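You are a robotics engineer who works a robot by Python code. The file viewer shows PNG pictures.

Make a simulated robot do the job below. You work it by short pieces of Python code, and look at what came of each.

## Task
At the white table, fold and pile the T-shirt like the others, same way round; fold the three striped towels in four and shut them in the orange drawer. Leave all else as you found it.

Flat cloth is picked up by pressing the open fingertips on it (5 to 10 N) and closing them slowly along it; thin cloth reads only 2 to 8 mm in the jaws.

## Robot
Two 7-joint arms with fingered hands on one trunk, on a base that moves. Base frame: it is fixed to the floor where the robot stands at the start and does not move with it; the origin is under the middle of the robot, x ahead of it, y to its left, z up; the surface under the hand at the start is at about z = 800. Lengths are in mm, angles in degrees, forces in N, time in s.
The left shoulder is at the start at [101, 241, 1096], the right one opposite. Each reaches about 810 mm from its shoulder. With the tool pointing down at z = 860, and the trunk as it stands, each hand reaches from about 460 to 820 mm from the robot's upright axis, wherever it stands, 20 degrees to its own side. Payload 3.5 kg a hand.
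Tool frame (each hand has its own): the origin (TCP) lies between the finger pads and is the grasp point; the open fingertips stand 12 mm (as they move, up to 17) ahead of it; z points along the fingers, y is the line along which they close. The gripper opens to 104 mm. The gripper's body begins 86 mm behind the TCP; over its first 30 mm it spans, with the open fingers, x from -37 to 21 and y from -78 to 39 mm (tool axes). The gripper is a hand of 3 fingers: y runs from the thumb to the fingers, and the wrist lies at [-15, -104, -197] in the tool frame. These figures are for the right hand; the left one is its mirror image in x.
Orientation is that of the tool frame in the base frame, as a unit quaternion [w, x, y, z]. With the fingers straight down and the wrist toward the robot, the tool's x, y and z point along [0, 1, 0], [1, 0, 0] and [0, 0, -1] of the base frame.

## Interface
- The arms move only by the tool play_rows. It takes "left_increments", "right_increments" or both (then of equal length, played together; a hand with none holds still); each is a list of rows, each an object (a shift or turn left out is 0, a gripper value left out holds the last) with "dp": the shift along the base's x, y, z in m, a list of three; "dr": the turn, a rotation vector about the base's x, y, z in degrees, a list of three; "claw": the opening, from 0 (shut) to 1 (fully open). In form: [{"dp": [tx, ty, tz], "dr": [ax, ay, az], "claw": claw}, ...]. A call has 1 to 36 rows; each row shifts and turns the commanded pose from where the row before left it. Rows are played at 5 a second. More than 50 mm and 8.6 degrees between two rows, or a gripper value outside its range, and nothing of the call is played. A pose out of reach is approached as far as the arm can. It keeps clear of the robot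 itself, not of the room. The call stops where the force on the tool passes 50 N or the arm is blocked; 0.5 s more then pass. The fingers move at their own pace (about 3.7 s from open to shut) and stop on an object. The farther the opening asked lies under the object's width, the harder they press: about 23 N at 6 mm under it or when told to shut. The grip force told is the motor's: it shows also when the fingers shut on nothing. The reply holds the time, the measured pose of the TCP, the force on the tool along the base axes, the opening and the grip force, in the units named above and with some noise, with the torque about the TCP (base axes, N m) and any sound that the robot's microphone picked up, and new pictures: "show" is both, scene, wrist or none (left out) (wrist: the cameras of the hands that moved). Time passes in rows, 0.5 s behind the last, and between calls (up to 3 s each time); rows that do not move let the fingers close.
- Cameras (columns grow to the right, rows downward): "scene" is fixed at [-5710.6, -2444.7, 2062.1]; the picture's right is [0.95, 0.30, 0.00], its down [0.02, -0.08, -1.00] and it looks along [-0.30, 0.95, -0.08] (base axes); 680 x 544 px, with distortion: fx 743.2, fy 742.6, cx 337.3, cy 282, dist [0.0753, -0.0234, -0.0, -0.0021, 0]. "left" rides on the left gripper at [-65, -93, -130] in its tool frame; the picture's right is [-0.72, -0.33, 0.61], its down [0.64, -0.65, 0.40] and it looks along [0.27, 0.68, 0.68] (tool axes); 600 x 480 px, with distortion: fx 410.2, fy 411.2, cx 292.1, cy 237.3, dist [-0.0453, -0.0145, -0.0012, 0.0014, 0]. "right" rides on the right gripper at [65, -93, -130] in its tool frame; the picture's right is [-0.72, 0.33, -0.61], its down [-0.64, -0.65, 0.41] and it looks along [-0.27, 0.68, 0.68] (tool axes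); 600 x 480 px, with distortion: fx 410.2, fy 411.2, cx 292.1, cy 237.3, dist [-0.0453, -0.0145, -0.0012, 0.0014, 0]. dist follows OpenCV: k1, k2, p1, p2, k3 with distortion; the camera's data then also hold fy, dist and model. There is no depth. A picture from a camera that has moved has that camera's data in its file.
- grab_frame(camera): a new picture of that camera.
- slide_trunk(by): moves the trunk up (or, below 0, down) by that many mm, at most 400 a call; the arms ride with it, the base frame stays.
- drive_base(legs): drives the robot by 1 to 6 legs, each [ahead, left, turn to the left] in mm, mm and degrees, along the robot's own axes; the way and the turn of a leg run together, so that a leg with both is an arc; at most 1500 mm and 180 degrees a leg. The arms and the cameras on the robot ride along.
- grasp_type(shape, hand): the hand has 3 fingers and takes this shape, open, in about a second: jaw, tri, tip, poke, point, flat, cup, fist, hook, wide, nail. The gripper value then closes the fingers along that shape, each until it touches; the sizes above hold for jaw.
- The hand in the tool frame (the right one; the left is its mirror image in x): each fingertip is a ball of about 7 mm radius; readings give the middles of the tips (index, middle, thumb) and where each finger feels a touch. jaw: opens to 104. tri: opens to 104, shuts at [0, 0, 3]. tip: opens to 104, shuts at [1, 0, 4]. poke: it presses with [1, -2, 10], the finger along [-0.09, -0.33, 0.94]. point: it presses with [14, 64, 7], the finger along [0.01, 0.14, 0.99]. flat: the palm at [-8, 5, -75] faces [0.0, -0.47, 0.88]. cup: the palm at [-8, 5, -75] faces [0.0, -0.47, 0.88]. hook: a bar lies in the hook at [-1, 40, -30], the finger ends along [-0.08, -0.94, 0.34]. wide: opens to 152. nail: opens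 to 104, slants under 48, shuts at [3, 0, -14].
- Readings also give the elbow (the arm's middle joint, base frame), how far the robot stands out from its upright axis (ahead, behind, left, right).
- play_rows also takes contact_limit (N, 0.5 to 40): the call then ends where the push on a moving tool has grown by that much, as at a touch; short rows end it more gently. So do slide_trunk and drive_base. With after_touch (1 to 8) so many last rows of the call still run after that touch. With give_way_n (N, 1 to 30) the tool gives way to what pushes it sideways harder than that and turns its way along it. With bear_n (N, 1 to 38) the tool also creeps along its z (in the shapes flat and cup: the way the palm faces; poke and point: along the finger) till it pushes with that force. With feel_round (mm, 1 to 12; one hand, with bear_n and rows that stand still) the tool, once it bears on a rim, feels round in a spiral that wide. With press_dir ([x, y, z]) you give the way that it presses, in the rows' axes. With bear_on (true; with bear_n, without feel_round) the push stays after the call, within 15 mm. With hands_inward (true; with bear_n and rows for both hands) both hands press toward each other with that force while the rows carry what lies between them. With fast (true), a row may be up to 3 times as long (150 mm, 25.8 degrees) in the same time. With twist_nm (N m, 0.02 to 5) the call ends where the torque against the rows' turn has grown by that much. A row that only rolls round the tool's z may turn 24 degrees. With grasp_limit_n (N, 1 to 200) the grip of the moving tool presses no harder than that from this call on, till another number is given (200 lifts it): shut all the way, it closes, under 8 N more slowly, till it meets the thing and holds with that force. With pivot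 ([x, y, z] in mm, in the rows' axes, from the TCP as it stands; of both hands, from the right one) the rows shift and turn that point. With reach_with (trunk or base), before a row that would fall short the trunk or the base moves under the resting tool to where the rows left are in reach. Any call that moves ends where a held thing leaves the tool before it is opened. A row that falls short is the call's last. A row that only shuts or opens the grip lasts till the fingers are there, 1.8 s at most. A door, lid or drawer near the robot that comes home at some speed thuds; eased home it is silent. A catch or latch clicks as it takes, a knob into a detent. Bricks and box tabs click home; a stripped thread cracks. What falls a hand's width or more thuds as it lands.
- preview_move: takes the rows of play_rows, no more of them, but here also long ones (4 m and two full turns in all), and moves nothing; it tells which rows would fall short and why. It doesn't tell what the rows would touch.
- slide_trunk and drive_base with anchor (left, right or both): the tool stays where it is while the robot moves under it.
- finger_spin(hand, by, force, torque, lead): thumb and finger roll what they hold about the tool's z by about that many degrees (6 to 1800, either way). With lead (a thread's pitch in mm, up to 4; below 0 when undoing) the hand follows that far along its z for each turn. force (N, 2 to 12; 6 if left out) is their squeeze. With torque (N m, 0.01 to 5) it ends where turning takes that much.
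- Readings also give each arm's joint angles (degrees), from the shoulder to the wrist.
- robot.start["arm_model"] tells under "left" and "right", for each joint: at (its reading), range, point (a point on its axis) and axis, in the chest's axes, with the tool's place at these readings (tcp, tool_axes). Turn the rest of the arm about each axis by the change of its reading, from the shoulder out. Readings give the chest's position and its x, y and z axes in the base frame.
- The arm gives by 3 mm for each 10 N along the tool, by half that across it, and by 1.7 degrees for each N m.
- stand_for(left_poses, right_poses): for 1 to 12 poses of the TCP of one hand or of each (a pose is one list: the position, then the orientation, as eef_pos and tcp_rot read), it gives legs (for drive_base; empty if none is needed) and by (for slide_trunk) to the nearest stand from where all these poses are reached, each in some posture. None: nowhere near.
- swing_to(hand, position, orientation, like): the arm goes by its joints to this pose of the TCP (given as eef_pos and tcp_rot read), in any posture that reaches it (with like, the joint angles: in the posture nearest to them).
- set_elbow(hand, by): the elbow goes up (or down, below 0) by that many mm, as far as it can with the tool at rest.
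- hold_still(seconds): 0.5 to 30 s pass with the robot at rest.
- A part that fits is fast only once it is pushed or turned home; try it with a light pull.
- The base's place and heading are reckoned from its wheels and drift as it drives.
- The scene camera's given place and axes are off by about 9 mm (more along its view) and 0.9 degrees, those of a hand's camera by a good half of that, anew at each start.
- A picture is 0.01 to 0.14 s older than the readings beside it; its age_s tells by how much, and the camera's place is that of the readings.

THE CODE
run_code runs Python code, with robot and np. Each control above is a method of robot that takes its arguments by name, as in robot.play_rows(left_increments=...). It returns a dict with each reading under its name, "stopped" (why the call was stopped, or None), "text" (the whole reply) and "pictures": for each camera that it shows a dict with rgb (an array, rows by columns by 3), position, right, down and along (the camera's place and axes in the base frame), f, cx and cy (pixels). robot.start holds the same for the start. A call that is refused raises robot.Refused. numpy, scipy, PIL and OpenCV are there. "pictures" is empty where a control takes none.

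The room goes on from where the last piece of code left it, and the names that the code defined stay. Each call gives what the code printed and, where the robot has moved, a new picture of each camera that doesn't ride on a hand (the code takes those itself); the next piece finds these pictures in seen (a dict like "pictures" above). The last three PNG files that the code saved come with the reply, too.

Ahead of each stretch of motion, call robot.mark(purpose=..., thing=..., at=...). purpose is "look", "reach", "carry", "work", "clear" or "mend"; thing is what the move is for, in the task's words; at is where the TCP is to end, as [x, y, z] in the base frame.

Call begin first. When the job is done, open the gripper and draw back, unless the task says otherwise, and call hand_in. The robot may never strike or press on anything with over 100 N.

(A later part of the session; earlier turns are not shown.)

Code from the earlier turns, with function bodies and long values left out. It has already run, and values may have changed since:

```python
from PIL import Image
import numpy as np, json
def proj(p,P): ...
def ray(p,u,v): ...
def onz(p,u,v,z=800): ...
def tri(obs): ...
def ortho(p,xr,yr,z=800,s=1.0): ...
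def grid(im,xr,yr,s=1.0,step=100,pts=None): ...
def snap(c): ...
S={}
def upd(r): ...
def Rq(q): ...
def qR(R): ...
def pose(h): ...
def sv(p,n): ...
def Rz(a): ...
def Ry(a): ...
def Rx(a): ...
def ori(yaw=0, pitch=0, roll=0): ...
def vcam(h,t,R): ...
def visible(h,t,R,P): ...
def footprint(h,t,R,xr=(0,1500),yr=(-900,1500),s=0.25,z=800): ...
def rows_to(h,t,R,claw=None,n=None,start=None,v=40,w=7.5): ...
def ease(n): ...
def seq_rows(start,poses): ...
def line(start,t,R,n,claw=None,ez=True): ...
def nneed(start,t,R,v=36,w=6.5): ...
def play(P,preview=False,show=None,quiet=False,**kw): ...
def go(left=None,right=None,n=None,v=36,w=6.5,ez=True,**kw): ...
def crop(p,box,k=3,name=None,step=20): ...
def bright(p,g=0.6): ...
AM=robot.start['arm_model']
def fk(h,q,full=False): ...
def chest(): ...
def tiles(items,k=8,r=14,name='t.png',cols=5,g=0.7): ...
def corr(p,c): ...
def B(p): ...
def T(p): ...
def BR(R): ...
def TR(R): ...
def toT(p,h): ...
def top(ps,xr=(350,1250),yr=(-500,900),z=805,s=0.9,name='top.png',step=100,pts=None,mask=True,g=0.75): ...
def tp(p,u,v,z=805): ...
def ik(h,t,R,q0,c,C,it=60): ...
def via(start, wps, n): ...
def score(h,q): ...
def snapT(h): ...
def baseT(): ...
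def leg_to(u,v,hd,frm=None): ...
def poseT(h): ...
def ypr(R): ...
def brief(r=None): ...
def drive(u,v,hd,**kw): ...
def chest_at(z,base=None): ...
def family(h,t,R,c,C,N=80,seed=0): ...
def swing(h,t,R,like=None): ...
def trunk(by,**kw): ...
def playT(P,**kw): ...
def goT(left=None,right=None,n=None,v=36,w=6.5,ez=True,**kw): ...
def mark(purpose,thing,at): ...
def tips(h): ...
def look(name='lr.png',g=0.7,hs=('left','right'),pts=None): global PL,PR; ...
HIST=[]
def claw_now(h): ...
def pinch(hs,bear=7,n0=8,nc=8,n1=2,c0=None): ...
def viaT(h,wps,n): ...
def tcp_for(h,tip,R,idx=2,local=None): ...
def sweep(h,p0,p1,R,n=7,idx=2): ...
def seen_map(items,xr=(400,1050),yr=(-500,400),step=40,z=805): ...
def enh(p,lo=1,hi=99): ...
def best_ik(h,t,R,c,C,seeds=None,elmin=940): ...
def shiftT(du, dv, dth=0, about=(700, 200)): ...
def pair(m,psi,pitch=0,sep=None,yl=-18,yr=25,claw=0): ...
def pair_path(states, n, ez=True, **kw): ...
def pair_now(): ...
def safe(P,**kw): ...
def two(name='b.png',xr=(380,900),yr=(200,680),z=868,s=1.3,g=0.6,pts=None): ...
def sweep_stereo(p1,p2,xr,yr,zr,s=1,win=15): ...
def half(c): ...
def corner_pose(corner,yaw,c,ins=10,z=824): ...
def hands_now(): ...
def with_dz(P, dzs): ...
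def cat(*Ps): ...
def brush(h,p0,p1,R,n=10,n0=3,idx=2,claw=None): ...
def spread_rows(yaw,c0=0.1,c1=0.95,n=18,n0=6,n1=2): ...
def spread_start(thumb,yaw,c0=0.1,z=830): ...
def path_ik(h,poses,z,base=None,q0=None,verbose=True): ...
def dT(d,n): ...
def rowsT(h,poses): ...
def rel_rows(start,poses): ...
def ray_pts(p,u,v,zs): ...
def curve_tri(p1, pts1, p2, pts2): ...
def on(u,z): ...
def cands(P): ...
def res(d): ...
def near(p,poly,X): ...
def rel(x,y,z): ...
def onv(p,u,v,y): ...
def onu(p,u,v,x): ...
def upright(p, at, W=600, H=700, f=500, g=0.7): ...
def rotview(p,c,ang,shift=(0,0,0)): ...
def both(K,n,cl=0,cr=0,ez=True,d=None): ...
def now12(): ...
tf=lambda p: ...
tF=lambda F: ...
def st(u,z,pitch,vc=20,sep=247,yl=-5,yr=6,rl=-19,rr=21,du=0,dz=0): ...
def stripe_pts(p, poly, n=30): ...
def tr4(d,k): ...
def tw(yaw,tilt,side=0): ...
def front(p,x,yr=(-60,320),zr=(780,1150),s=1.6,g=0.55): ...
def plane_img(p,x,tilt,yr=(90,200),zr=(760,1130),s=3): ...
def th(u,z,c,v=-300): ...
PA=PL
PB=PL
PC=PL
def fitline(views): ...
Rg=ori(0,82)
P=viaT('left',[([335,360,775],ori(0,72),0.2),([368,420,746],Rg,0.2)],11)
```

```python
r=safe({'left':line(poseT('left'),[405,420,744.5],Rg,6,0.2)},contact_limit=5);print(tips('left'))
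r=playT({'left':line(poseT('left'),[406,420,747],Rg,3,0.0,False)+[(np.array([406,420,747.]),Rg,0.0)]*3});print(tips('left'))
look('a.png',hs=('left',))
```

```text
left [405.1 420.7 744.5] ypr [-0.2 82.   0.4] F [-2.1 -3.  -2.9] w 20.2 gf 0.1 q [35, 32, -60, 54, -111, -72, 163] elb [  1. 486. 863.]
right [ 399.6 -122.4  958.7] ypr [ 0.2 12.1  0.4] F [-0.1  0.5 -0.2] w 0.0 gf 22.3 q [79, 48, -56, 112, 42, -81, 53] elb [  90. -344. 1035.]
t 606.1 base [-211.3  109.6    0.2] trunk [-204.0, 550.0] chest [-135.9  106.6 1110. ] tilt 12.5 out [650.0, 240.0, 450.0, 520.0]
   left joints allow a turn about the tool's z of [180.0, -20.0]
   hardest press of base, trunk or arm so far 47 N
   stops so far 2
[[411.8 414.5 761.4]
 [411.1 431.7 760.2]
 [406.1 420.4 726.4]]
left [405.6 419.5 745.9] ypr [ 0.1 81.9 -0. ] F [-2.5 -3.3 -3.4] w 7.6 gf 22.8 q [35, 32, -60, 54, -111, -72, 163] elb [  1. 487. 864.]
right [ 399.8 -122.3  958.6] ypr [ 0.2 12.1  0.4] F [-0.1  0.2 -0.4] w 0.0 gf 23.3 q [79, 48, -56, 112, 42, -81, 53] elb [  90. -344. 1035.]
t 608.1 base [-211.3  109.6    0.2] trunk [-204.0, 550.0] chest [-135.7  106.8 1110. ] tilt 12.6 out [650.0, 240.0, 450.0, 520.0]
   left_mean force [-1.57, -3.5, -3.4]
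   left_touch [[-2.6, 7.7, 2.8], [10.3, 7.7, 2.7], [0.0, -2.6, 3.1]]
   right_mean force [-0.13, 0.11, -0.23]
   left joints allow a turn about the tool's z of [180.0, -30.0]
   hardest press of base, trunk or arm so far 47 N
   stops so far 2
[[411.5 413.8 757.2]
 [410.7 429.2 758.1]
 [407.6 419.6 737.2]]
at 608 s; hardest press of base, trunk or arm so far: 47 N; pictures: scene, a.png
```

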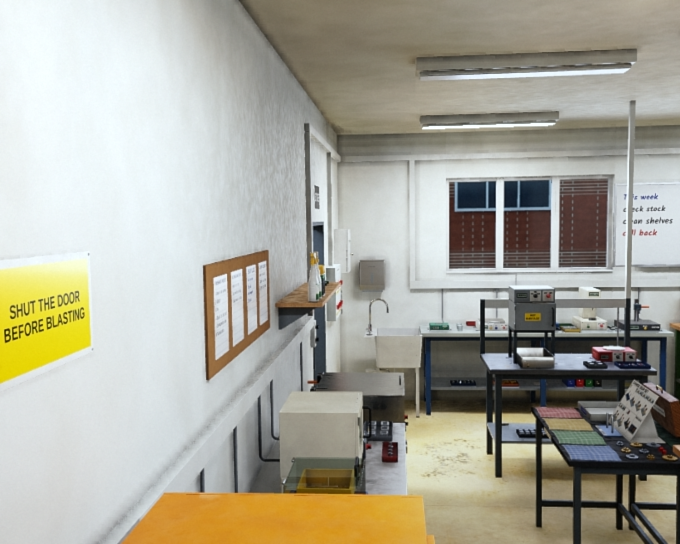

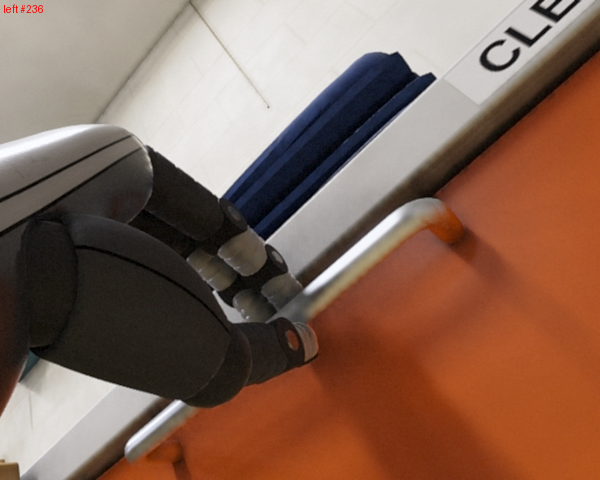

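```python
mark('work','orange drawer: pull it open',[130,424,747])
t,R=poseT('left')
ds=[3,6,10,14,17,18,18,18,18,18,14,10,6]
rows=[dT([-d,0.015*d,0],1)[0] for d in ds]
r=upd(robot.play_rows(left_increments=rows,give_way_n=8));brief(r)
look()
```

```text
STOPPED stopped in row 5 (left hand): the held thing left the tool; the commanded pose is now the measured one
left [386.8 419.9 747.6] ypr [ 0.1 81.9 -0. ] F [-1.7 -2.8 -3.3] w 0.0 gf 0.0 q [32, 35, -59, 60, -110, -72, 160] elb [-15. 500. 865.]
right [ 399.6 -122.5  958.6] ypr [ 0.2 12.1  0.4] F [-0.2  0.2 -0.1] w 0.0 gf 23.8 q [79, 48, -56, 112, 42, -81, 53] elb [  90. -344. 1035.]
t 609.5 base [-211.2  109.5    0.2] trunk [-204.0, 550.0] chest [-136.   106.7 1110. ] tilt 12.5 out [650.0, 240.0, 470.0, 520.0]
   left joints allow a turn about the tool's z of [170.0, -30.0]
   hardest press of base, trunk or arm so far 47 N
   stops so far 2
   stopped in row 5 (left hand) the held thing left the tool; the commanded pose is now the measured one
at 611 s; hardest press of base, trunk or arm so far: 47 N; pictures: scene, lr.png
```

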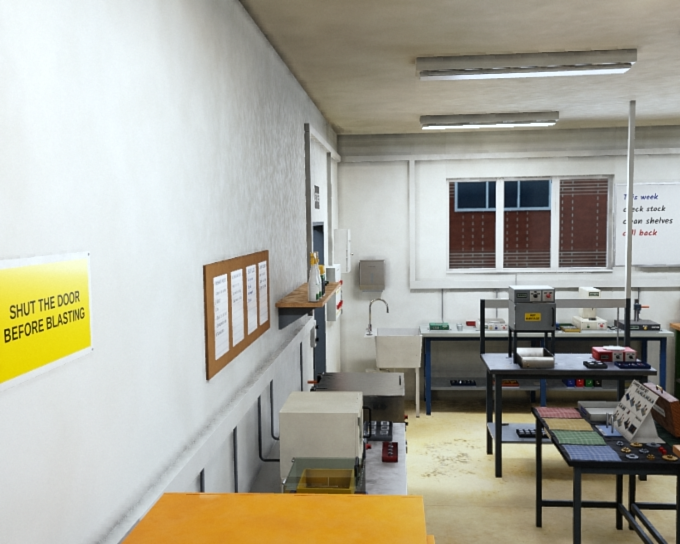

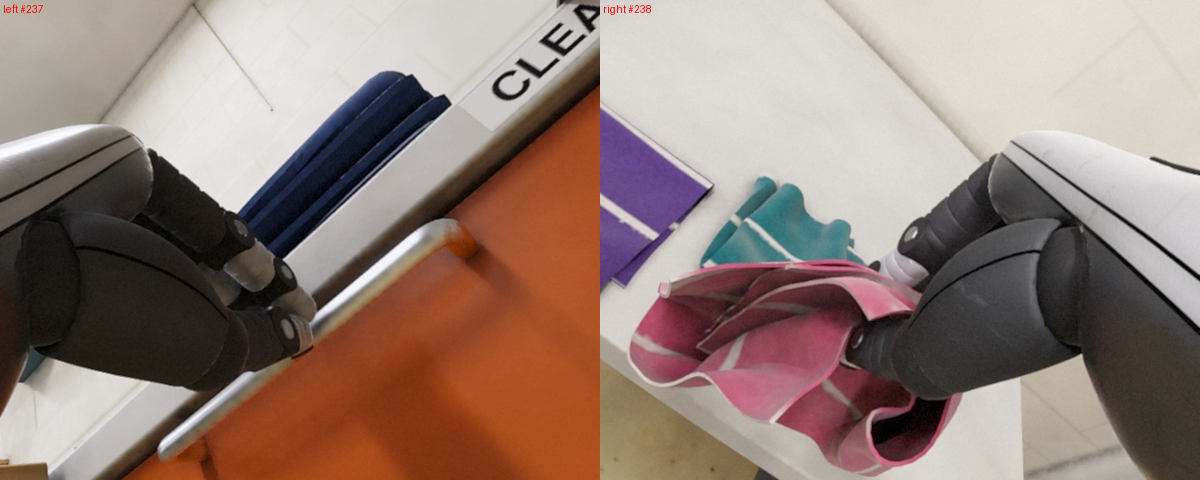

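```python
print(r['text'][:1500])
Image.fromarray(np.hstack([np.array(crop(bright(p,.6),(120,130,520,480),2)) for p in(HIST[236],HIST[237])])).save('a.png')
for p in(HIST[235],HIST[236],HIST[237]):print([np.round(proj(p,np.array([407,v,747.]))).tolist() for v in(352,527)])
```

```text
time_s: 609.5
left_eef_pos: [292.5, 481.5, 747.6]
left_tcp_rot: [0.408, 0.47, 0.591, 0.513]
left_contact_force: [-1.0, -3.1, -3.3]
left_ft_torque: [-0.06, -0.42, 0.44]
left_gripper_width: 0.0
left_gripper_force: 0.0
left_shape: jaw
left_fingertips: [[-6.4, 7.3, 4.6], [11.6, 7.9, 2.5], [-0.3, -4.6, 2.7]]
left_joint angles: [32.0, 35.1, -59.1, 60.2, -110.0, -72.5, 160.1]
left_elbow: [-117.0, 470.0, 865.0]
right_eef_pos: [426.3, -44.3, 958.6]
right_tcp_rot: [0.063, 0.618, 0.779, 0.085]
right_contact_force: [-0.2, 0.2, -0.1]
right_ft_torque: [0.01, -0.03, 0.0]
right_gripper_width: 0.0
right_gripper_force: 23.8
right_shape: jaw
right_fingertips: [[7.0, 3.5, 4.3], [-11.6, 3.4, 4.1], [0.0, -11.5, 4.6]]
right_joint angles: [79.4, 48.4, -55.6, 111.7, 41.7, -80.8, 52.7]
right_elbow: [174.0, -329.0, 1035.0]
left joints allow a turn about the tool's z of: [170.0, -30.0]
trunk travel left (down, up): [-204.0, 550.0]
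robot x, y, heading: [-220.9, 45.3, 13.1]
stands out: [650.0, 240.0, 470.0, 520.0]
chest position: [-147.0, 59.3, 1110.0]
chest axes: [[0.9516, 0.2176, -0.217], [-0.2229, 0.9748, 0.0], [0.2115, 0.0484, 0.9762]]
hardest press of base, trunk or arm so far: 47 N
stops so far: 2
stopped in row 5 (left hand): the held thing left the tool; the commanded pose is now the measured one
[[454.0, 239.0], [190.0, 441.0]]
[[426.0, 208.0], [132.0, 447.0]]
[[444.0, 227.0], [164.0, 446.0]]
at 611 s; hardest press of base, trunk or arm so far: 47 N; pictures: a.png
```

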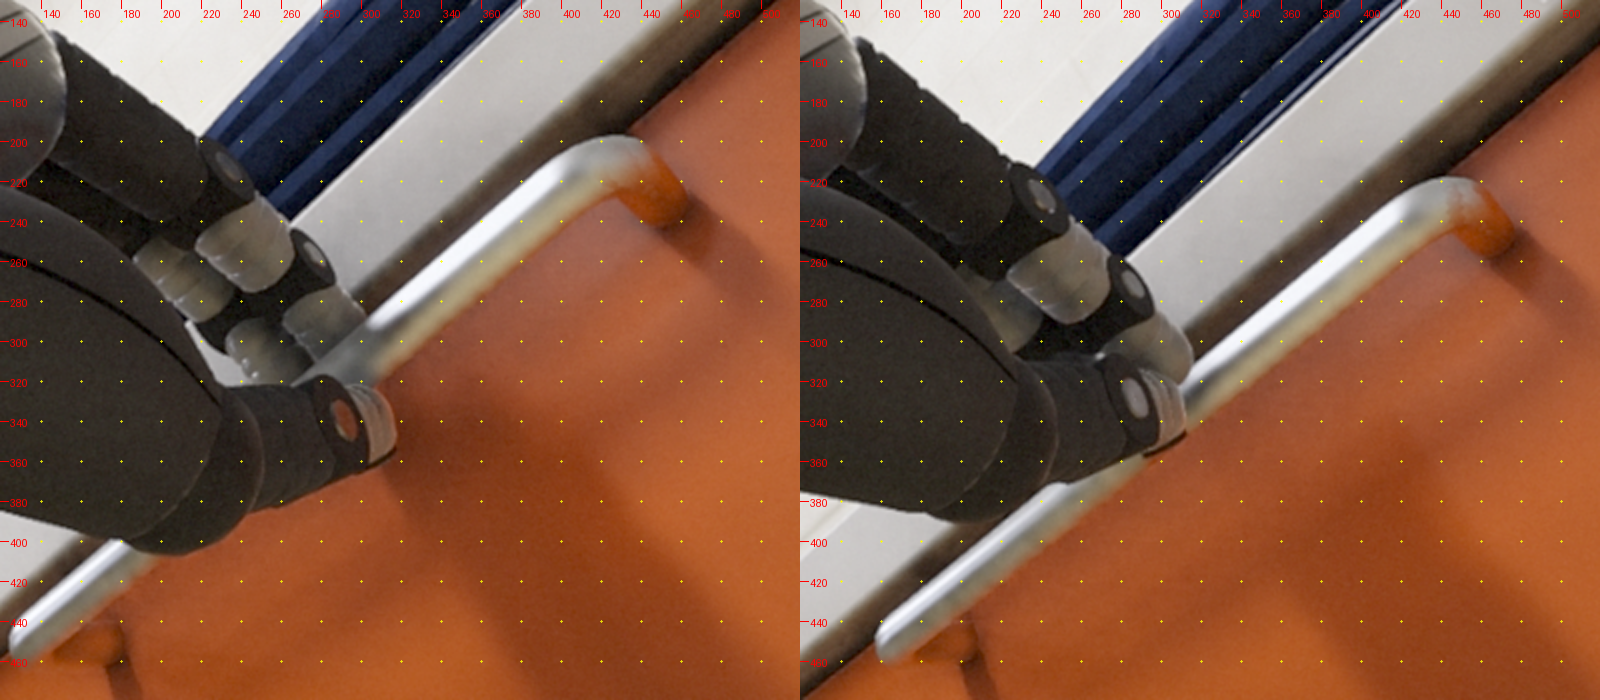

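```python
mark('mend','orange drawer: hook the fingers behind its bar',[415,420,743])
Rg=ori(0,84)
P=line(poseT('left'),[385,420,745],Rg,4,0.2,False)+[(np.array(p,float),Rg,0.2) for p in([393,420,745],[401,420,744.5],[406,420,744],[409,420,742],[412,420,739],[414.5,420,735.5])]
r=safe({'left':P},contact_limit=6);print(tips('left'))
look('a.png',hs=('left',))
```

```text
left [414.4 419.8 734.6] ypr [-1.1 83.8  1.2] F [-0.8 -3.2 -1.9] w 20.6 gf 0.1 q [39, 26, -61, 40, -114, -76, 170] elb [ 21. 458. 859.]
right [ 399.6 -122.5  958.7] ypr [ 0.2 12.1  0.4] F [-0.1 -0.2 -0.5] w 0.0 gf 22.9 q [79, 48, -56, 112, 42, -81, 53] elb [  90. -344. 1035.]
t 614.4 base [-211.3  109.6    0.2] trunk [-204.0, 550.0] chest [-135.9  106.6 1110. ] tilt 12.5 out [650.0, 240.0, 420.0, 520.0]
   left_touch [[-6.2, 16.7, -3.8], [11.5, 15.4, -2.0], None]
   left joints allow a turn about the tool's z of [170.0, 0.0]
   hardest press of base, trunk or arm so far 47 N
   stops so far 2
[[421.8 414.  752.2]
 [420.1 430.9 751.9]
 [415.  419.9 715.5]]
at 614 s; hardest press of base, trunk or arm so far: 47 N; pictures: scene, a.png
```

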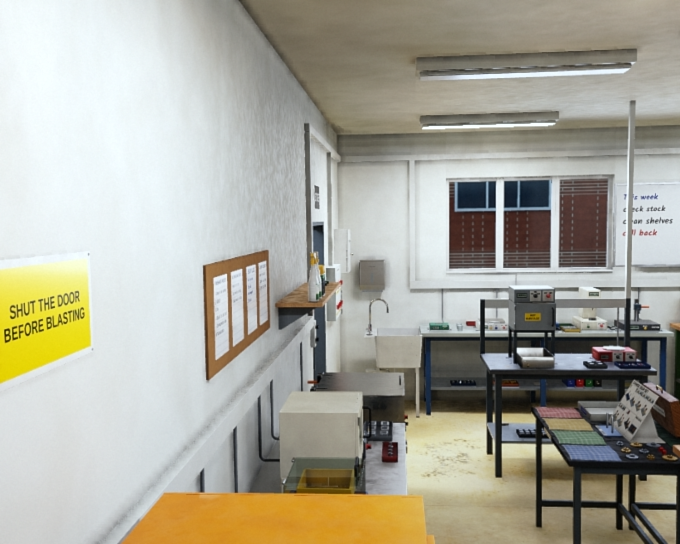

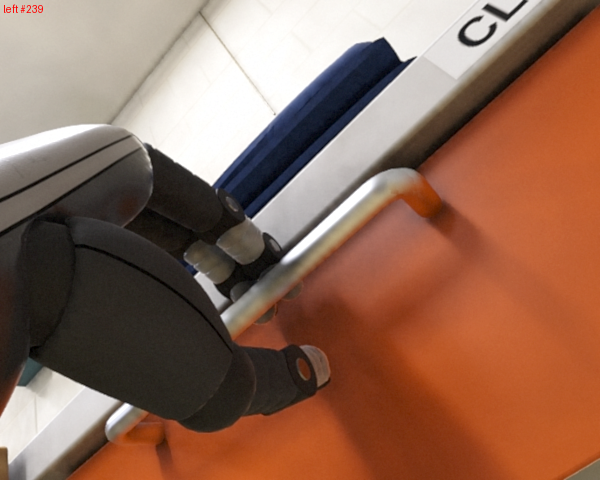

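```python
r=playT({'left':line(poseT('left'),[414,420,742],Rg,4,0.0,False)+[(np.array([414,420,742.]),Rg,0.0)]*2});print(tips('left'))
mark('work','orange drawer: pull it open',[130,424,743])
r=upd(robot.play_rows(left_increments=dT([-8,0,0],3)));brief(r)
r=upd(robot.play_rows(left_increments=dT([-24,0.3,0],6),contact_limit=28));brief(r)
look('a.png',hs=('left',))
```

```text
left [413.9 419.5 742.6] ypr [-1.2 84.4  1.2] F [-0.6 -3.  -1.6] w 2.5 gf 10.6 q [38, 28, -61, 44, -113, -76, 168] elb [ 17. 465. 861.]
right [ 399.6 -122.5  958.7] ypr [ 0.2 12.1  0.4] F [-0.3 -0.  -0.3] w 0.0 gf 23.2 q [79, 48, -56, 112, 42, -81, 53] elb [  90. -344. 1035.]
t 616.2 base [-211.3  109.6    0.2] trunk [-204.0, 550.0] chest [-135.9  106.6 1110.1] tilt 12.5 out [650.0, 240.0, 430.0, 520.0]
   left_mean force [-0.73, -3.35, -3.32]
   left_touch [[-7.3, 9.9, -2.0], [10.2, 7.9, -0.4], None]
   right_mean force [-0.25, -0.06, -0.34]
   left joints allow a turn about the tool's z of [170.0, -10.0]
   hardest press of base, trunk or arm so far 47 N
   stops so far 2
[[419.7 413.5 754. ]
 [419.  430.5 753.5]
 [416.7 419.4 735.7]]
left [406.8 420.  740. ] ypr [-0.9 84.   1. ] F [ 2.4 -2.7 -3.2] w 2.1 gf 22.9 q [37, 29, -61, 47, -113, -76, 166] elb [ 10. 471. 860.]
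right [ 400.2 -122.3  958.5] ypr [ 0.2 12.1  0.4] F [-0.4 -0.2 -0.5] w 0.0 gf 22.5 q [79, 48, -56, 112, 42, -81, 53] elb [  90. -344. 1035.]
t 617.2 base [-211.3  109.6    0.2] trunk [-204.0, 550.0] chest [-135.3  106.8 1109.9] tilt 12.6 out [650.0, 240.0, 440.0, 520.0]
   left_touch [[-7.3, 8.5, -4.1], None, [-0.9, 1.5, -4.7]]
   left joints allow a turn about the tool's z of [170.0, -10.0]
   hardest press of base, trunk or arm so far 47 N
   stops so far 2
left [383.2 420.  739.7] ypr [-1.6 84.   1.6] F [ 2.8 -3.9 -2.8] w 2.5 gf 22.6 q [33, 32, -60, 54, -112, -76, 163] elb [-10. 488. 859.]
right [ 400.2 -122.5  958.3] ypr [ 0.2 12.1  0.4] F [-0.7 -0.  -0.4] w 0.0 gf 23.2 q [79, 48, -56, 112, 42, -81, 53] elb [  90. -344. 1035.]
t 619.0 base [-211.3  109.6    0.2] trunk [-204.0, 550.0] chest [-135.2  106.7 1109.9] tilt 12.6 out [650.0, 240.0, 450.0, 520.0]
   left_touch [[-6.1, 12.6, -10.6], None, None]
   left joints allow a turn about the tool's z of [170.0, -20.0]
   hardest press of base, trunk or arm so far 47 N
   stops so far 2
at 619 s; hardest press of base, trunk or arm so far: 47 N; pictures: scene, a.png
```

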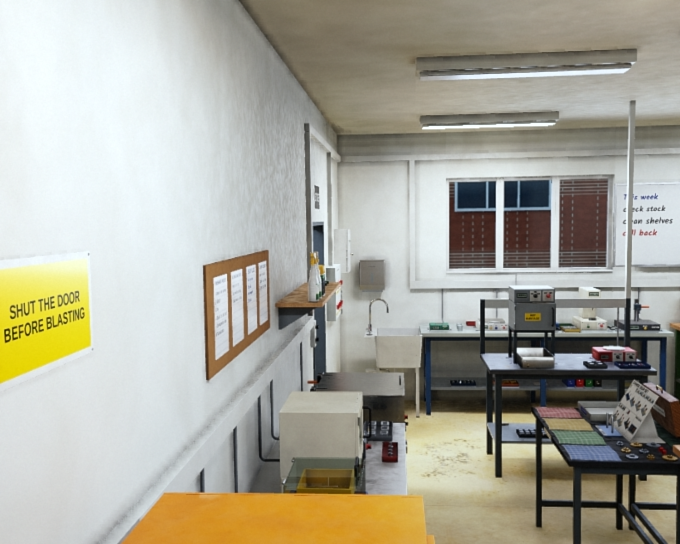

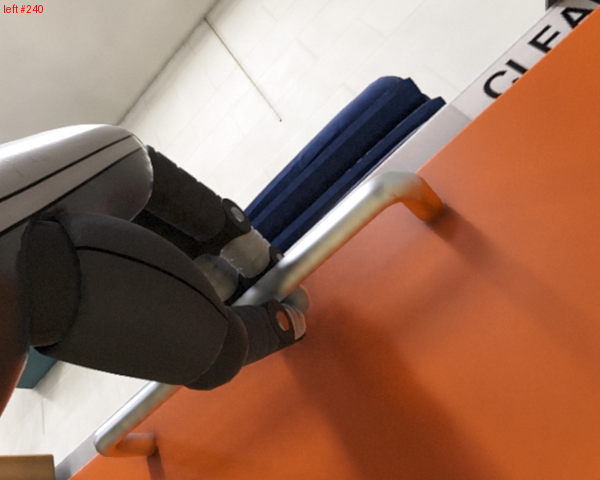

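```python
brief();look('lr.png',0.7)
print(S.keys())
```

```text
left [383.2 420.  739.7] ypr [-1.6 84.   1.6] F [ 2.8 -3.9 -2.8] w 2.5 gf 22.6 q [33, 32, -60, 54, -112, -76, 163] elb [-10. 488. 859.]
right [ 400.2 -122.5  958.3] ypr [ 0.2 12.1  0.4] F [-0.7 -0.  -0.4] w 0.0 gf 23.2 q [79, 48, -56, 112, 42, -81, 53] elb [  90. -344. 1035.]
t 619.0 base [-211.3  109.6    0.2] trunk [-204.0, 550.0] chest [-135.2  106.7 1109.9] tilt 12.6 out [650.0, 240.0, 450.0, 520.0]
dict_keys(['stopped', 'time_s', 'left_eef_pos', 'left_tcp_rot', 'left_contact_force', 'left_ft_torque', 'left_gripper_width', 'left_gripper_force', 'left_shape', 'left_fingertips', 'left_joint angles', 'left_elbow', 'right_eef_pos', 'right_tcp_rot', 'right_contact_force', 'right_ft_torque', 'right_gripper_width', 'right_gripper_force', 'right_shape', 'right_fingertips', 'right_joint angles', 'right_elbow', 'trunk travel left (down, up)', 'robot x, y, heading', 'stands out', 'chest position', 'chest axes', 'arm_model', "left joints allow a turn about the tool's z of", "right joints allow a turn about the tool's z of", 'left_mean force', 'right_mean force', 'left hand out of reach, approached as far as the arm can', 'stopped in row 9 (left hand)', 'stopped in row 5 (left hand)', 'right hand out of reach, approached as far as the arm can', 'the left forearm leant on something, up to 47 N', 'hardest press of base, trunk or arm so far', 'stops so far', 'the left forearm leant on something, up to 33 N', 'left_touch'])
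at 619 s; hardest press of base, trunk or arm so far: 47 N; pictures: lr.png
```

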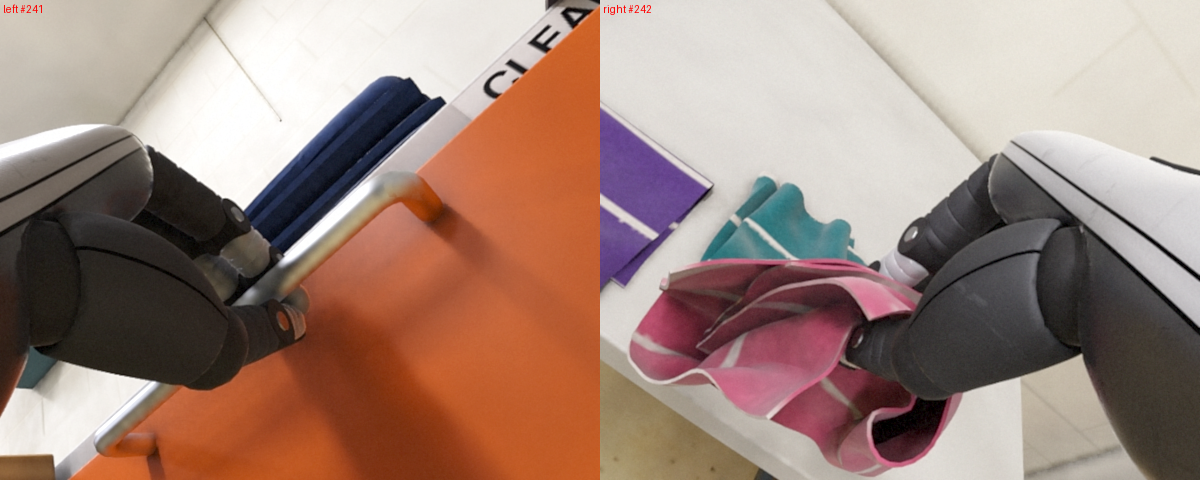

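```python
t,R=poseT('left')
path_ik('left',[(t+[-d,0.015*d,0],R) for d in range(25,326,25)],1110)
r=robot.preview_move(left_increments=dT([-300,4.5,0],30));print(r['text'][:900])
```

```text
[358. 420. 740.] [-2. 84.  2.] err 0 [  28.   36.  -60.   62. -111.  -78.  159.] [-28. 507. 860.]
[333. 421. 740.] [-2. 84.  2.] err 0 [  25.   38.  -60.   67. -111.  -79.  157.] [-45. 518. 862.]
[308. 421. 740.] [-2. 84.  2.] err 0 [  21.   41.  -60.   72. -111.  -81.  155.] [-61. 528. 866.]
[283. 422. 740.] [-2. 84.  2.] err 0 [  18.   43.  -60.   75. -111.  -84.  153.] [-76. 537. 869.]
[258. 422. 740.] [-2. 84.  2.] err 0 [  14.   44.  -60.   79. -112.  -86.  152.] [-90. 544. 874.]
[233. 422. 740.] [-2. 84.  2.] err 0 [  11.   46.  -60.   81. -112.  -88.  151.] [-103.  550.  878.]
[208. 423. 740.] [-2. 84.  2.] err 0 [   8.   47.  -61.   84. -113.  -91.  150.] [-115.  555.  883.]
[183. 423. 740.] [-2. 84.  2.] err 0 [   5.   49.  -62.   85. -114.  -94.  149.] [-126.  560.  887.]
[158. 423. 740.] [-2. 84.  2.] err 0 [   2.   49.  -62.   87. -115.  -97.  148.] [-137.  563.  891.]
[133. 424. 740.] [-2. 84.  2.] err 0 [  -1.   50.  -63.   87. -117. -100.  147.] [-148.  565.  895.]
[108. 424. 740.] [-2. 84.  2.] err 0 [  -3.   51.  -64.   88. -118. -103.  146.] [-158.  567.  899.]
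[ 83. 425. 740.] [-2. 84.  2.] err 0 [  -6.   51.  -65.   88. -119. -106.  146.] [-167.  567.  902.]
[ 58. 425. 740.] [-2. 84.  2.] err 0 [  -9.   51.  -65.   87. -121. -109.  145.] [-177.  567.  905.]
every row is in reach
left fingertips at the last pose, as now bent (base frame): [[-2.0, 412.0, 750.0], [-7.0, 429.0, 748.0], [-5.0, 418.0, 743.0]]
at 619 s; hardest press of base, trunk or arm so far: 47 N; pictures: scene
```

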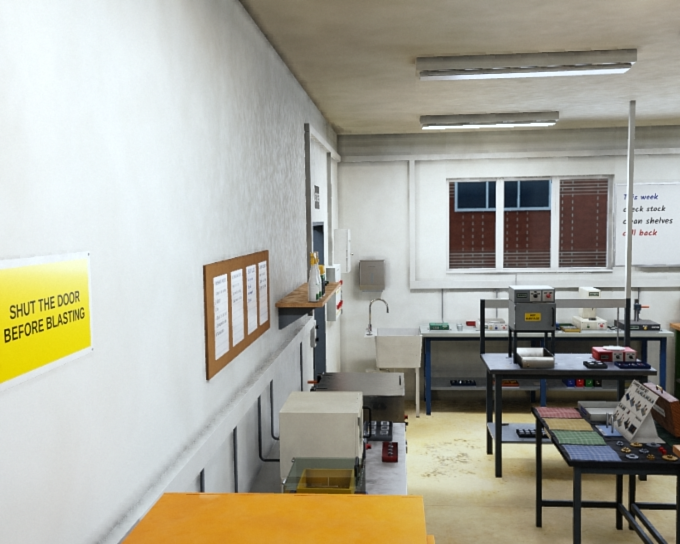

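```python
mark('work','orange drawer',[120,424,740])
r=upd(robot.play_rows(left_increments=dT([-265,4,0],27),contact_limit=10,give_way_n=8));brief(r)
look('lr.png',0.7)
```

```text
left [118.2 424.5 739.8] ypr [-1.8 84.1  2.1] F [ 2.6 -0.4 -3.4] w 1.3 gf 22.9 q [-2, 50, -63, 88, -117, -101, 147] elb [-157.  564.  898.]
right [ 400.  -122.1  958.5] ypr [ 0.2 12.1  0.4] F [-0.3 -0.   0. ] w 0.0 gf 23.3 q [79, 48, -56, 112, 42, -81, 53] elb [  90. -344. 1035.]
t 629.9 base [-211.3  109.6    0.2] trunk [-204.0, 550.0] chest [-135.5  107.2 1110. ] tilt 12.6 out [650.0, 240.0, 530.0, 520.0]
   left_touch [[-7.2, 11.5, -11.9], None, [1.1, 2.6, -2.8]]
   left joints allow a turn about the tool's z of [290.0, -40.0]
   hardest press of base, trunk or arm so far 47 N
   stops so far 2
at 630 s; hardest press of base, trunk or arm so far: 47 N; pictures: scene, lr.png
```

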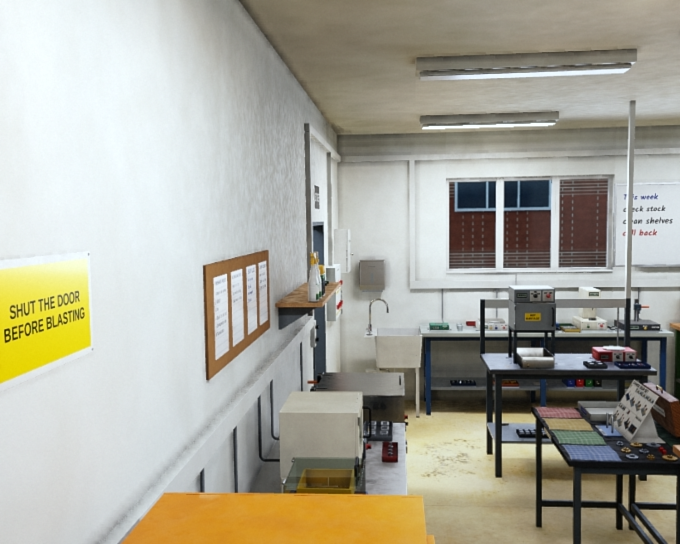

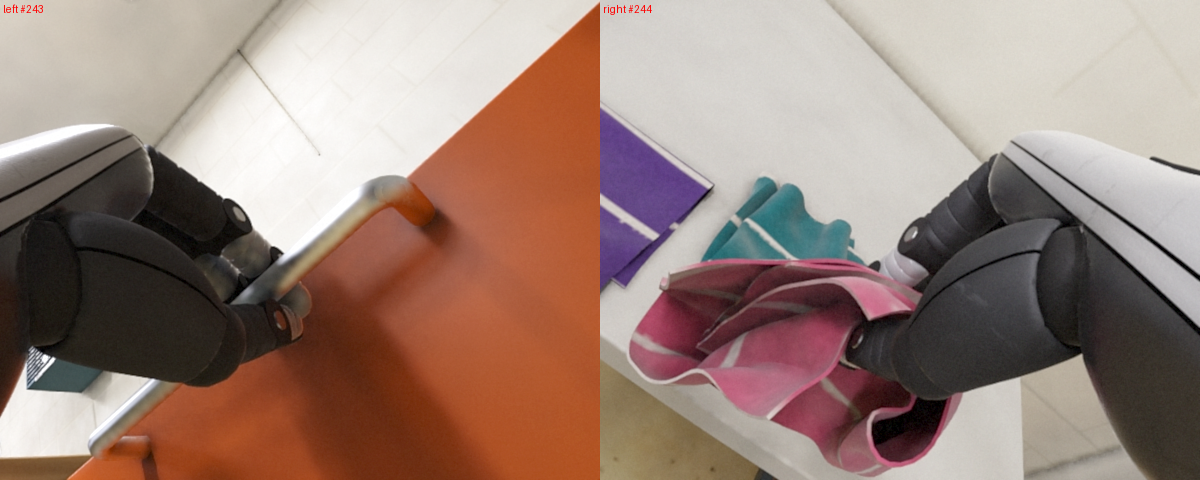

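```python
t,R=poseT('left')
print(np.array(AM['left']['range']),np.array(AM['right']['range']))
path_ik('left',[(t+[-d,0.015*d,0],R) for d in (25,50,75,100)],1110)
print(tips('left'))
r=robot.preview_move(left_increments=dT([-100,1.5,0],10));print(r['text'][:600])
```

```text
[[ -66.  170.]
 [ -23.  147.]
 [-147.  147.]
 [   2.  144.]
 [-164.  164.]
 [-115.  115.]
 [-172.  172.]] [[ -66.  170.]
 [ -23.  147.]
 [-147.  147.]
 [   2.  144.]
 [-164.  164.]
 [-115.  115.]
 [-172.  172.]]
[ 93. 425. 740.] [-2. 84.  2.] err 0 [  -5.   51.  -64.   88. -119. -105.  146.] [-164.  567.  900.]
[ 68. 425. 740.] [-2. 84.  2.] err 0 [  -8.   51.  -65.   87. -121. -108.  145.] [-174.  567.  903.]
[ 43. 426. 740.] [-2. 84.  2.] err 0 [ -10.   50.  -66.   87. -122. -111.  145.] [-183.  566.  905.]
[ 18. 426. 740.] [-2. 84.  2.] err 0 [ -15.   49.  -62.   86. -125. -112.  146.] [-202.  562.  908.]
[[123.3 418.4 746.3]
 [119.4 435.6 745.8]
 [119.6 426.8 740.8]]
every row is in reach
left fingertips at the last pose, as now bent (base frame): [[-65.0, 398.0, 749.0], [-70.0, 414.0, 748.0], [-69.0, 405.0, 744.0]]
at 630 s; hardest press of base, trunk or arm so far: 47 N; pictures: scene
```

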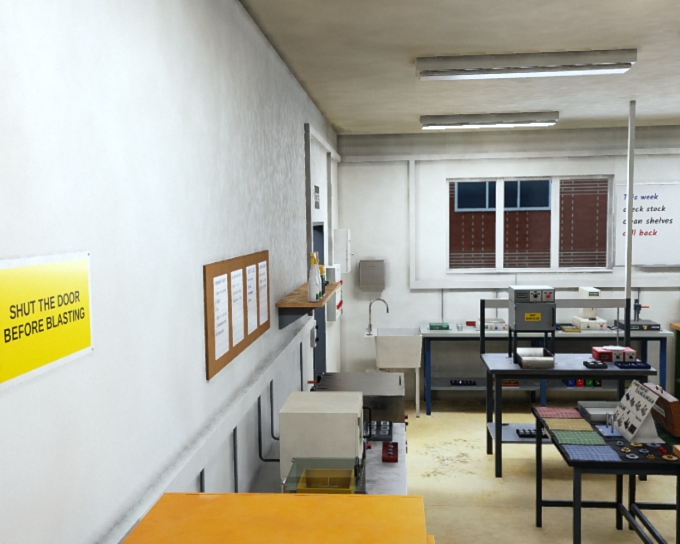

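```python
mark('work','orange drawer',[73,425,740])
r=upd(robot.play_rows(left_increments=dT([-45,0.7,0],9),contact_limit=7,give_way_n=8));brief(r)
look('lr.png',0.7)
```

```text
STOPPED stopped in row 3 (left hand): the force on the tool changed by as much as was asked; the commanded pose now lies on the row's line, as far along as the tool got
left [116.1 425.1 738.9] ypr [-2.  83.9  2.3] F [ 1.  -2.5 -3.2] w 0.8 gf 22.6 q [-2, 50, -63, 87, -117, -101, 147] elb [-158.  564.  898.]
right [ 400.1 -122.3  958.4] ypr [ 0.2 12.1  0.4] F [-0.   0.4 -0.2] w 0.0 gf 22.7 q [79, 48, -56, 112, 42, -81, 53] elb [  90. -344. 1035.]
t 631.0 base [-211.4  109.5    0.2] trunk [-204.0, 550.0] chest [-135.5  106.8 1110. ] tilt 12.6 out [650.0, 240.0, 530.0, 520.0]
   left_touch [[-7.8, 13.0, -12.5], None, None]
   left joints allow a turn about the tool's z of [290.0, -40.0]
   hardest press of base, trunk or arm so far 47 N
   stops so far 2
   stopped in row 3 (left hand) the force on the tool changed by as much as was asked; the commanded pose now lies on the row's line, as far along as the tool got
at 632 s; hardest press of base, trunk or arm so far: 47 N; pictures: scene, lr.png
```

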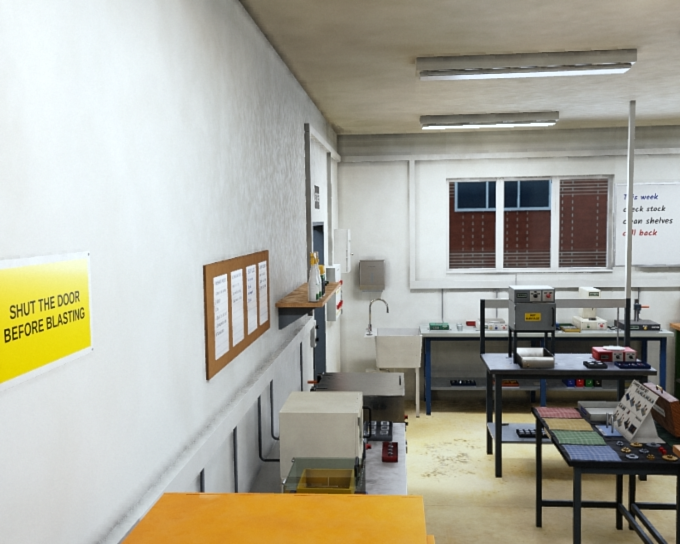

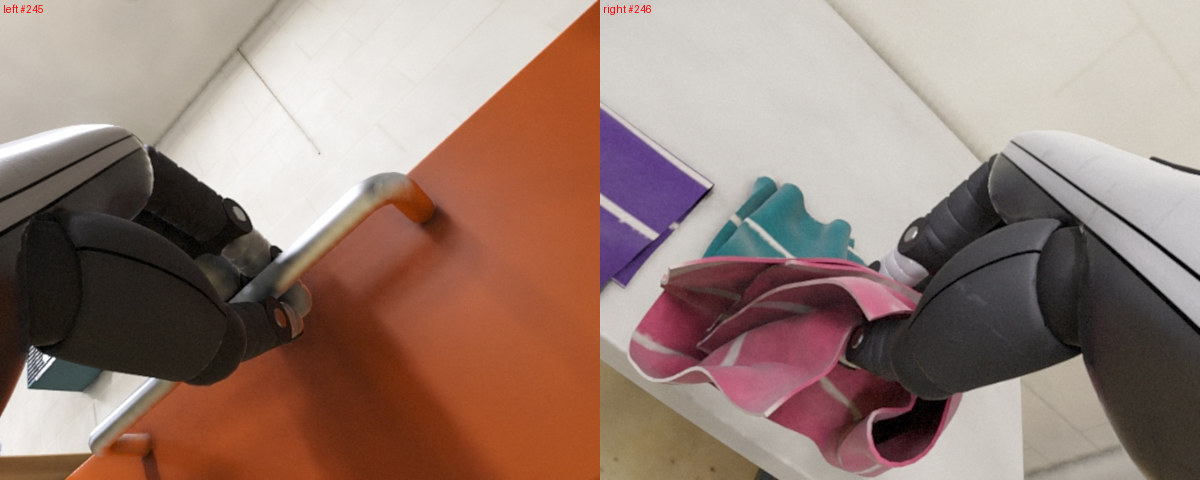

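```python
r=upd(robot.play_rows(left_increments=dT([-42,0.7,0],12),contact_limit=11,give_way_n=8));brief(r)
look('lr.png',0.7)
```

```text
STOPPED stopped in row 4 (left hand): the force on the tool changed by as much as was asked; the commanded pose now lies on the row's line, as far along as the tool got
left [115.4 425.2 738.4] ypr [-1.6 83.6  2.1] F [ 3.  -2.7 -2.9] w 0.6 gf 23.2 q [-3, 50, -63, 88, -117, -101, 147] elb [-158.  564.  898.]
right [ 400.  -122.4  958.3] ypr [ 0.2 12.1  0.4] F [-0.2  0.2 -0.5] w 0.0 gf 23.4 q [79, 48, -56, 112, 42, -81, 53] elb [  90. -344. 1035.]
t 633.4 base [-211.4  109.6    0.2] trunk [-204.0, 550.0] chest [-135.5  106.7 1110. ] tilt 12.6 out [650.0, 240.0, 530.0, 520.0]
   left_touch [[-7.9, 13.1, -12.2], None, None]
   left joints allow a turn about the tool's z of [290.0, -40.0]
   hardest press of base, trunk or arm so far 47 N
   stops so far 2
   stopped in row 4 (left hand) the force on the tool changed by as much as was asked; the commanded pose now lies on the row's line, as far along as the tool got
at 634 s; hardest press of base, trunk or arm so far: 47 N; pictures: scene, lr.png
```

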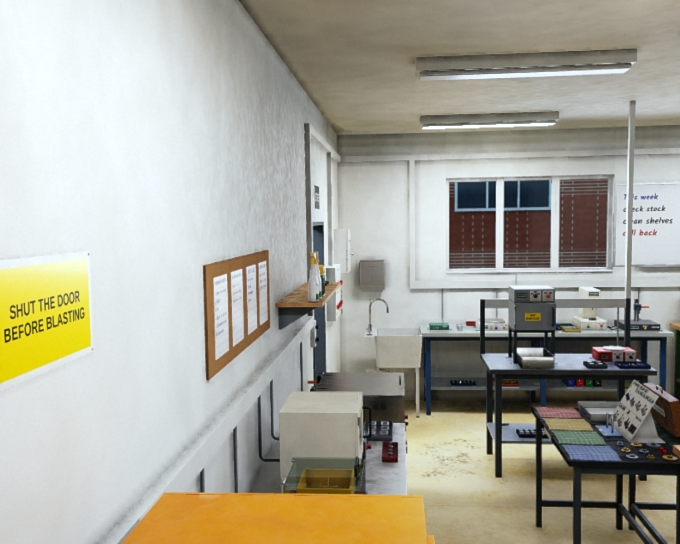

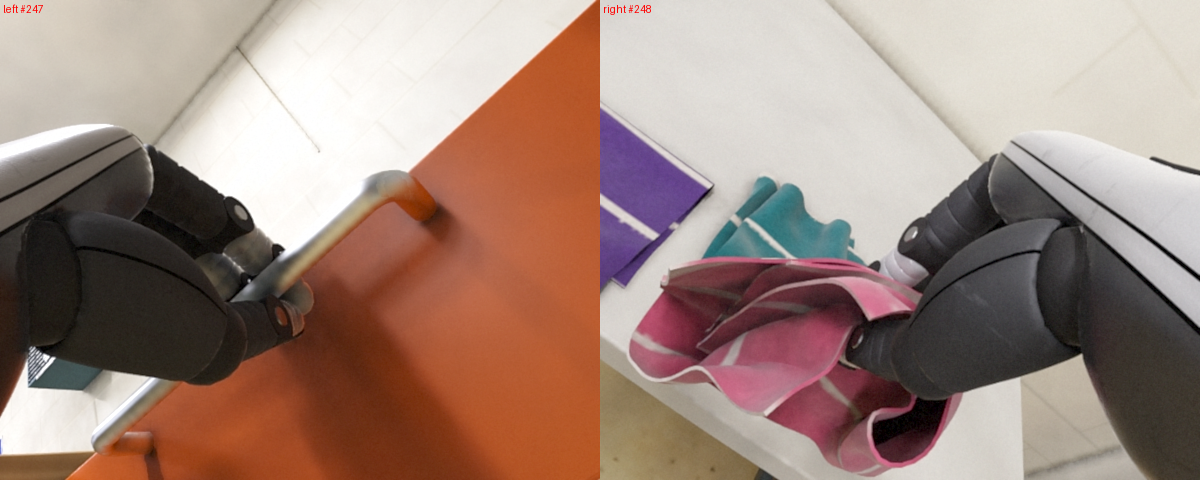

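```python
t,R=poseT('left')
W=[([72,426,742],ori(-1,82),0.45),([62,430,800],ori(0,66),0.45),([90,438,900],ori(0,32),0.45),([130,445,985],ori(0,0),0.45)]
P=via((t+[-2,0,0],R),W,22)
path_ik('left',[(p[0],p[1]) for p in P[1::2]],1110)
pts=np.array([[150,262,665],[150,615,665],[418,262,665],[418,615,665],[285,440,665],[220,350,665],[220,520,665]])
for pos,o in (([130,445,985],(0,0)),([130,445,985],(0,-15)),([130,500,985],(-20,-10)),([170,520,1000],(-30,-15))):
    print(pos,o,visible('left',pos,ori(*o),pts),np.round(proj(vcam('left',pos,ori(*o)),pts)).T.tolist())
```

```text
[ 82. 426. 739.] [-1. 82.  1.] err 0 [  -7.   52.  -64.   89. -119. -104.  146.] [-169.  572.  907.]
[ 60. 427. 753.] [-1. 77. -0.] err 0 [ -12.   57.  -65.   98. -118. -103.  142.] [-177.  590.  933.]
[ 59. 429. 786.] [-0. 69. -0.] err 0 [ -16.   68.  -66.  114. -112.  -99.  135.] [-168.  619.  978.]
[ 67. 432. 823.] [ 0. 60.  0.] err 0 [ -19.   80.  -65.  131. -104.  -96.  129.] [-144.  642. 1032.]
[ 75. 434. 855.] [ 0. 50.  0.] err 13 [-20.  91. -66. 141. -97. -95. 130.] [-113.  652. 1082.]
[ 83. 436. 881.] [ 0. 40.  0.] err 51 [-17. 102. -70. 141. -95. -92. 142.] [ -85.  651. 1135.]
[ 92. 438. 906.] [ 0. 30.  0.] err 79 [-11. 122. -72. 141. -93. -83. 165.] [ -49.  621. 1227.]
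[103. 441. 930.] [ 0. 20.  0.] err 100 [-13. 130. -68. 141. -90. -79. 169.] [ -30.  599. 1258.]
[113. 442. 952.] [ 0. 12.  0.] err 76 [ 44. 137. -50. 141. -47.  15. 169.] [-203.  572. 1291.]
[123. 444. 970.] [0. 5. 0.] err 58 [ 35. 144. -39. 141. -38.  17. 169.] [-181.  542. 1330.]
[130. 445. 985.] [ 0. -0.  0.] err 49 [ 37. 144. -38. 141. -37.  20. 169.] [-188.  542. 1328.]
[130, 445, 985] (0, 0) [False False  True  True  True  True  True] [[654.0, 273.0], [355.0, 471.0], [472.0, 128.0], [281.0, 291.0], [419.0, 286.0], [520.0, 278.0], [393.0, 369.0]]
[130, 445, 985] (0, -15) [ True  True  True False  True  True  True] [[583.0, 209.0], [320.0, 401.0], [417.0, 63.0], [231.0, 237.0], [369.0, 226.0], [464.0, 216.0], [348.0, 308.0]]
[130, 500, 985] (-20, -10) [ True  True  True  True  True  True  True] [[571.0, 155.0], [387.0, 432.0], [375.0, 92.0], [245.0, 299.0], [380.0, 240.0], [466.0, 199.0], [385.0, 323.0]]
[170, 520, 1000] (-30, -15) [ True  True  True  True  True  True  True] [[555.0, 124.0], [432.0, 424.0], [349.0, 91.0], [254.0, 318.0], [384.0, 235.0], [463.0, 181.0], [407.0, 316.0]]
at 634 s; hardest press of base, trunk or arm so far: 47 N; pictures: none, as the robot has not moved
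```

```python
t,R=poseT('left')
pts=np.array([[150,262,665],[150,615,665],[418,262,665],[418,615,665],[285,440,665],[220,350,665],[220,520,665]])
for pos,o in (([250,500,1000],(-25,-20)),([260,480,1020],(-20,-25)),([280,500,1030],(-40,-20)),([280,520,1030],(-60,-15))):
    W=[([72,426,742],ori(-1,82),0.45),([75,428,810],ori(0,76),0.45),([170,455,910],ori(o[0]/3,40),0.45),(pos,ori(*o),0.45)]
    P=via((t+[-2,0,0],R),W,26)
    print(pos,o,visible('left',pos,ori(*o),pts),np.round(proj(vcam('left',pos,ori(*o)),pts)).T.tolist())
    path_ik('left',[(p[0],p[1]) for p in P[1::3]]+[P[-1][:2]],1110)
```

```text
[250, 500, 1000] (-25, -20) [False  True  True  True  True  True  True] [[630.0, 150.0], [468.0, 456.0], [395.0, 84.0], [276.0, 326.0], [428.0, 252.0], [521.0, 203.0], [449.0, 342.0]]
[ 79. 426. 739.] [-1. 82.  0.] err 0 [  -7.   52.  -65.   89. -119. -105.  146.] [-170.  572.  907.]
[ 70. 427. 793.] [-0. 77. -0.] err 0 [ -13.   64.  -64.  109. -117. -102.  137.] [-169.  609.  959.]
[104. 434. 864.] [-4. 65.  1.] err 0 [ -16.   86.  -63.  136. -102.  -95.  131.] [-122.  650. 1060.]
[148. 447. 899.] [-7. 49.  1.] err 26 [-10. 109. -59. 141. -87. -84. 147.] [ -69.  643. 1171.]
[188. 462. 920.] [-11.  32.   1.] err 29 [ 10. 129. -55. 141. -74. -47. 168.] [ -88.  599. 1277.]
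[214. 475. 943.] [-16.  16.   2.] err 0 [ 13. 142. -37. 141. -54. -20. 169.] [ -92.  550. 1333.]
[232. 486. 966.] [-19.   1.   2.] err 0 [ 15. 138. -22. 128. -49.  13. 169.] [ -95.  562. 1322.]
[243. 494. 985.] [-22. -11.   1.] err 0 [  7. 136.  -9. 115. -44.  36. 166.] [ -65.  564. 1316.]
[ 250.  500. 1000.] [-25. -20.  -0.] err 0 [ -1. 138.  -0. 105. -40.  50. 162.] [ -33.  554. 1316.]
[ 250.  500. 1000.] [-25. -20.  -0.] err 0 [ -1. 138.  -0. 105. -40.  50. 162.] [ -33.  554. 1316.]
[260, 480, 1020] (-20, -25) [False  True  True  True  True  True  True] [[618.0, 172.0], [439.0, 442.0], [398.0, 80.0], [266.0, 311.0], [417.0, 252.0], [510.0, 213.0], [430.0, 339.0]]
[ 78. 426. 739.] [-1. 82.  0.] err 0 [  -7.   52.  -65.   89. -119. -105.  146.] [-170.  572.  907.]
[ 71. 427. 797.] [-0. 77. -0.] err 0 [ -13.   64.  -64.  110. -116. -102.  136.] [-168.  611.  962.]
[107. 435. 867.] [-3. 63.  1.] err 0 [ -16.   88.  -62.  137. -101.  -94.  130.] [-118.  651. 1066.]
[153. 449. 901.] [-6. 47.  0.] err 30 [ -9. 111. -59. 141. -85. -82. 149.] [ -67.  641. 1179.]
[193. 462. 924.] [-9. 29.  1.] err 32 [ 15. 129. -53. 141. -69. -38. 168.] [-103.  598. 1280.]
[221. 471. 951.] [-13.  12.   2.] err 0 [ 13. 144. -32. 140. -39. -15. 161.] [ -90.  540. 1341.]
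[239. 475. 978.] [-15.  -3.   2.] err 2 [ 10. 144. -17. 125. -39.  16. 169.] [ -75.  535. 1343.]
[ 252.  478. 1002.] [-18. -16.   1.] err 1 [  3. 144.  -5. 111. -37.  39. 169.] [ -42.  530. 1340.]
[ 260.  480. 1020.] [-20. -25.   0.] err 0 [ -5. 144.   4. 100. -37.  55. 169.] [ -10.  526. 1331.]
[ 260.  480. 1020.] [-20. -25.   0.] err 0 [ -5. 144.   4. 100. -37.  55. 169.] [ -10.  526. 1331.]
[280, 500, 1030] (-40, -20) [ True  True  True  True  True  True  True] [[597.0, 128.0], [537.0, 449.0], [369.0, 119.0], [313.0, 371.0], [442.0, 263.0], [515.0, 197.0], [486.0, 343.0]]
[ 78. 426. 739.] [-1. 82.  0.] err 0 [  -7.   52.  -65.   89. -119. -105.  146.] [-170.  572.  908.]
[ 71. 427. 798.] [-0. 77. -0.] err 0 [ -13.   65.  -64.  111. -116. -102.  136.] [-168.  612.  963.]
[106. 434. 867.] [-6. 64.  2.] err 0 [ -15.   89.  -63.  136. -102.  -94.  132.] [-115.  651. 1071.]
[149. 448. 900.] [-11.  48.   1.] err 20 [-10. 114. -59. 141. -87. -82. 151.] [ -60.  637. 1191.]
[191. 463. 922.] [-18.  31.   2.] err 15 [ 16. 129. -56. 141. -78. -41. 169.] [-105.  600. 1277.]
[224. 475. 951.] [-25.  15.   4.] err 0 [ 28. 128. -38. 135. -67.   0. 169.] [-135.  599. 1277.]
[248. 486. 982.] [-31.   1.   3.] err 0 [ 20. 118. -12. 120. -61.  36. 166.] [-103.  618. 1247.]
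[ 267.  494. 1009.] [-36. -11.   2.] err 0 [  0. 122.  11. 105. -53.  54. 159.] [ -49.  603. 1262.]
[ 280.  500. 1030.] [-40. -20.   0.] err 0 [-10. 130.  19.  92. -46.  65. 152.] [  -9.  576. 1280.]
[ 280.  500. 1030.] [-40. -20.   0.] err 0 [-10. 130.  19.  92. -46.  65. 152.] [  -9.  576. 1280.]
[280, 520, 1030] (-60, -15) [ True False  True  True  True  True  True] [[530.0, 106.0], [602.0, 421.0], [330.0, 165.0], [351.0, 420.0], [439.0, 269.0], [483.0, 188.0], [510.0, 331.0]]
[ 77. 426. 739.] [-1. 82.  0.] err 0 [  -7.   52.  -65.   89. -119. -105.  146.] [-171.  572.  908.]
[ 72. 428. 802.] [-0. 77. -0.] err 0 [ -14.   65.  -64.  112. -116. -101.  136.] [-166.  614.  966.]
[107. 434. 871.] [-10.  64.   3.] err 0 [ -15.   91.  -63.  136. -103.  -93.  134.] [-109.  653. 1083.]
[149. 447. 901.] [-17.  48.   2.] err 11 [-11. 117. -59. 141. -90. -81. 154.] [ -52.  630. 1207.]
[189. 463. 921.] [-27.  33.   3.] err 2 [ 45. 121. -72. 140. -90. -22. 169.] [-175.  623. 1222.]
[222. 480. 949.] [-38.  18.   5.] err 0 [ 68. 110. -64. 128. -60.  26. 144.] [-172.  642. 1162.]
[247. 496. 980.] [-47.   4.   4.] err 0 [ 64.  94. -41. 114. -68.  60. 150.] [-102.  653. 1125.]
[ 266.  510. 1008.] [-54.  -7.   2.] err 0 [ 74.  73. -33.  99. -80.  94. 150.] [ -11.  635. 1078.]
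[ 280.  520. 1030.] [-60. -15.  -0.] err 0 [ 86.  62. -36.  87. -87. 111. 145.] [  45.  609. 1082.]
[ 280.  520. 1030.] [-60. -15.  -0.] err 0 [ 86.  62. -36.  87. -87. 111. 145.] [  45.  609. 1082.]
at 634 s; hardest press of base, trunk or arm so far: 47 N; pictures: none, as the robot has not moved
```

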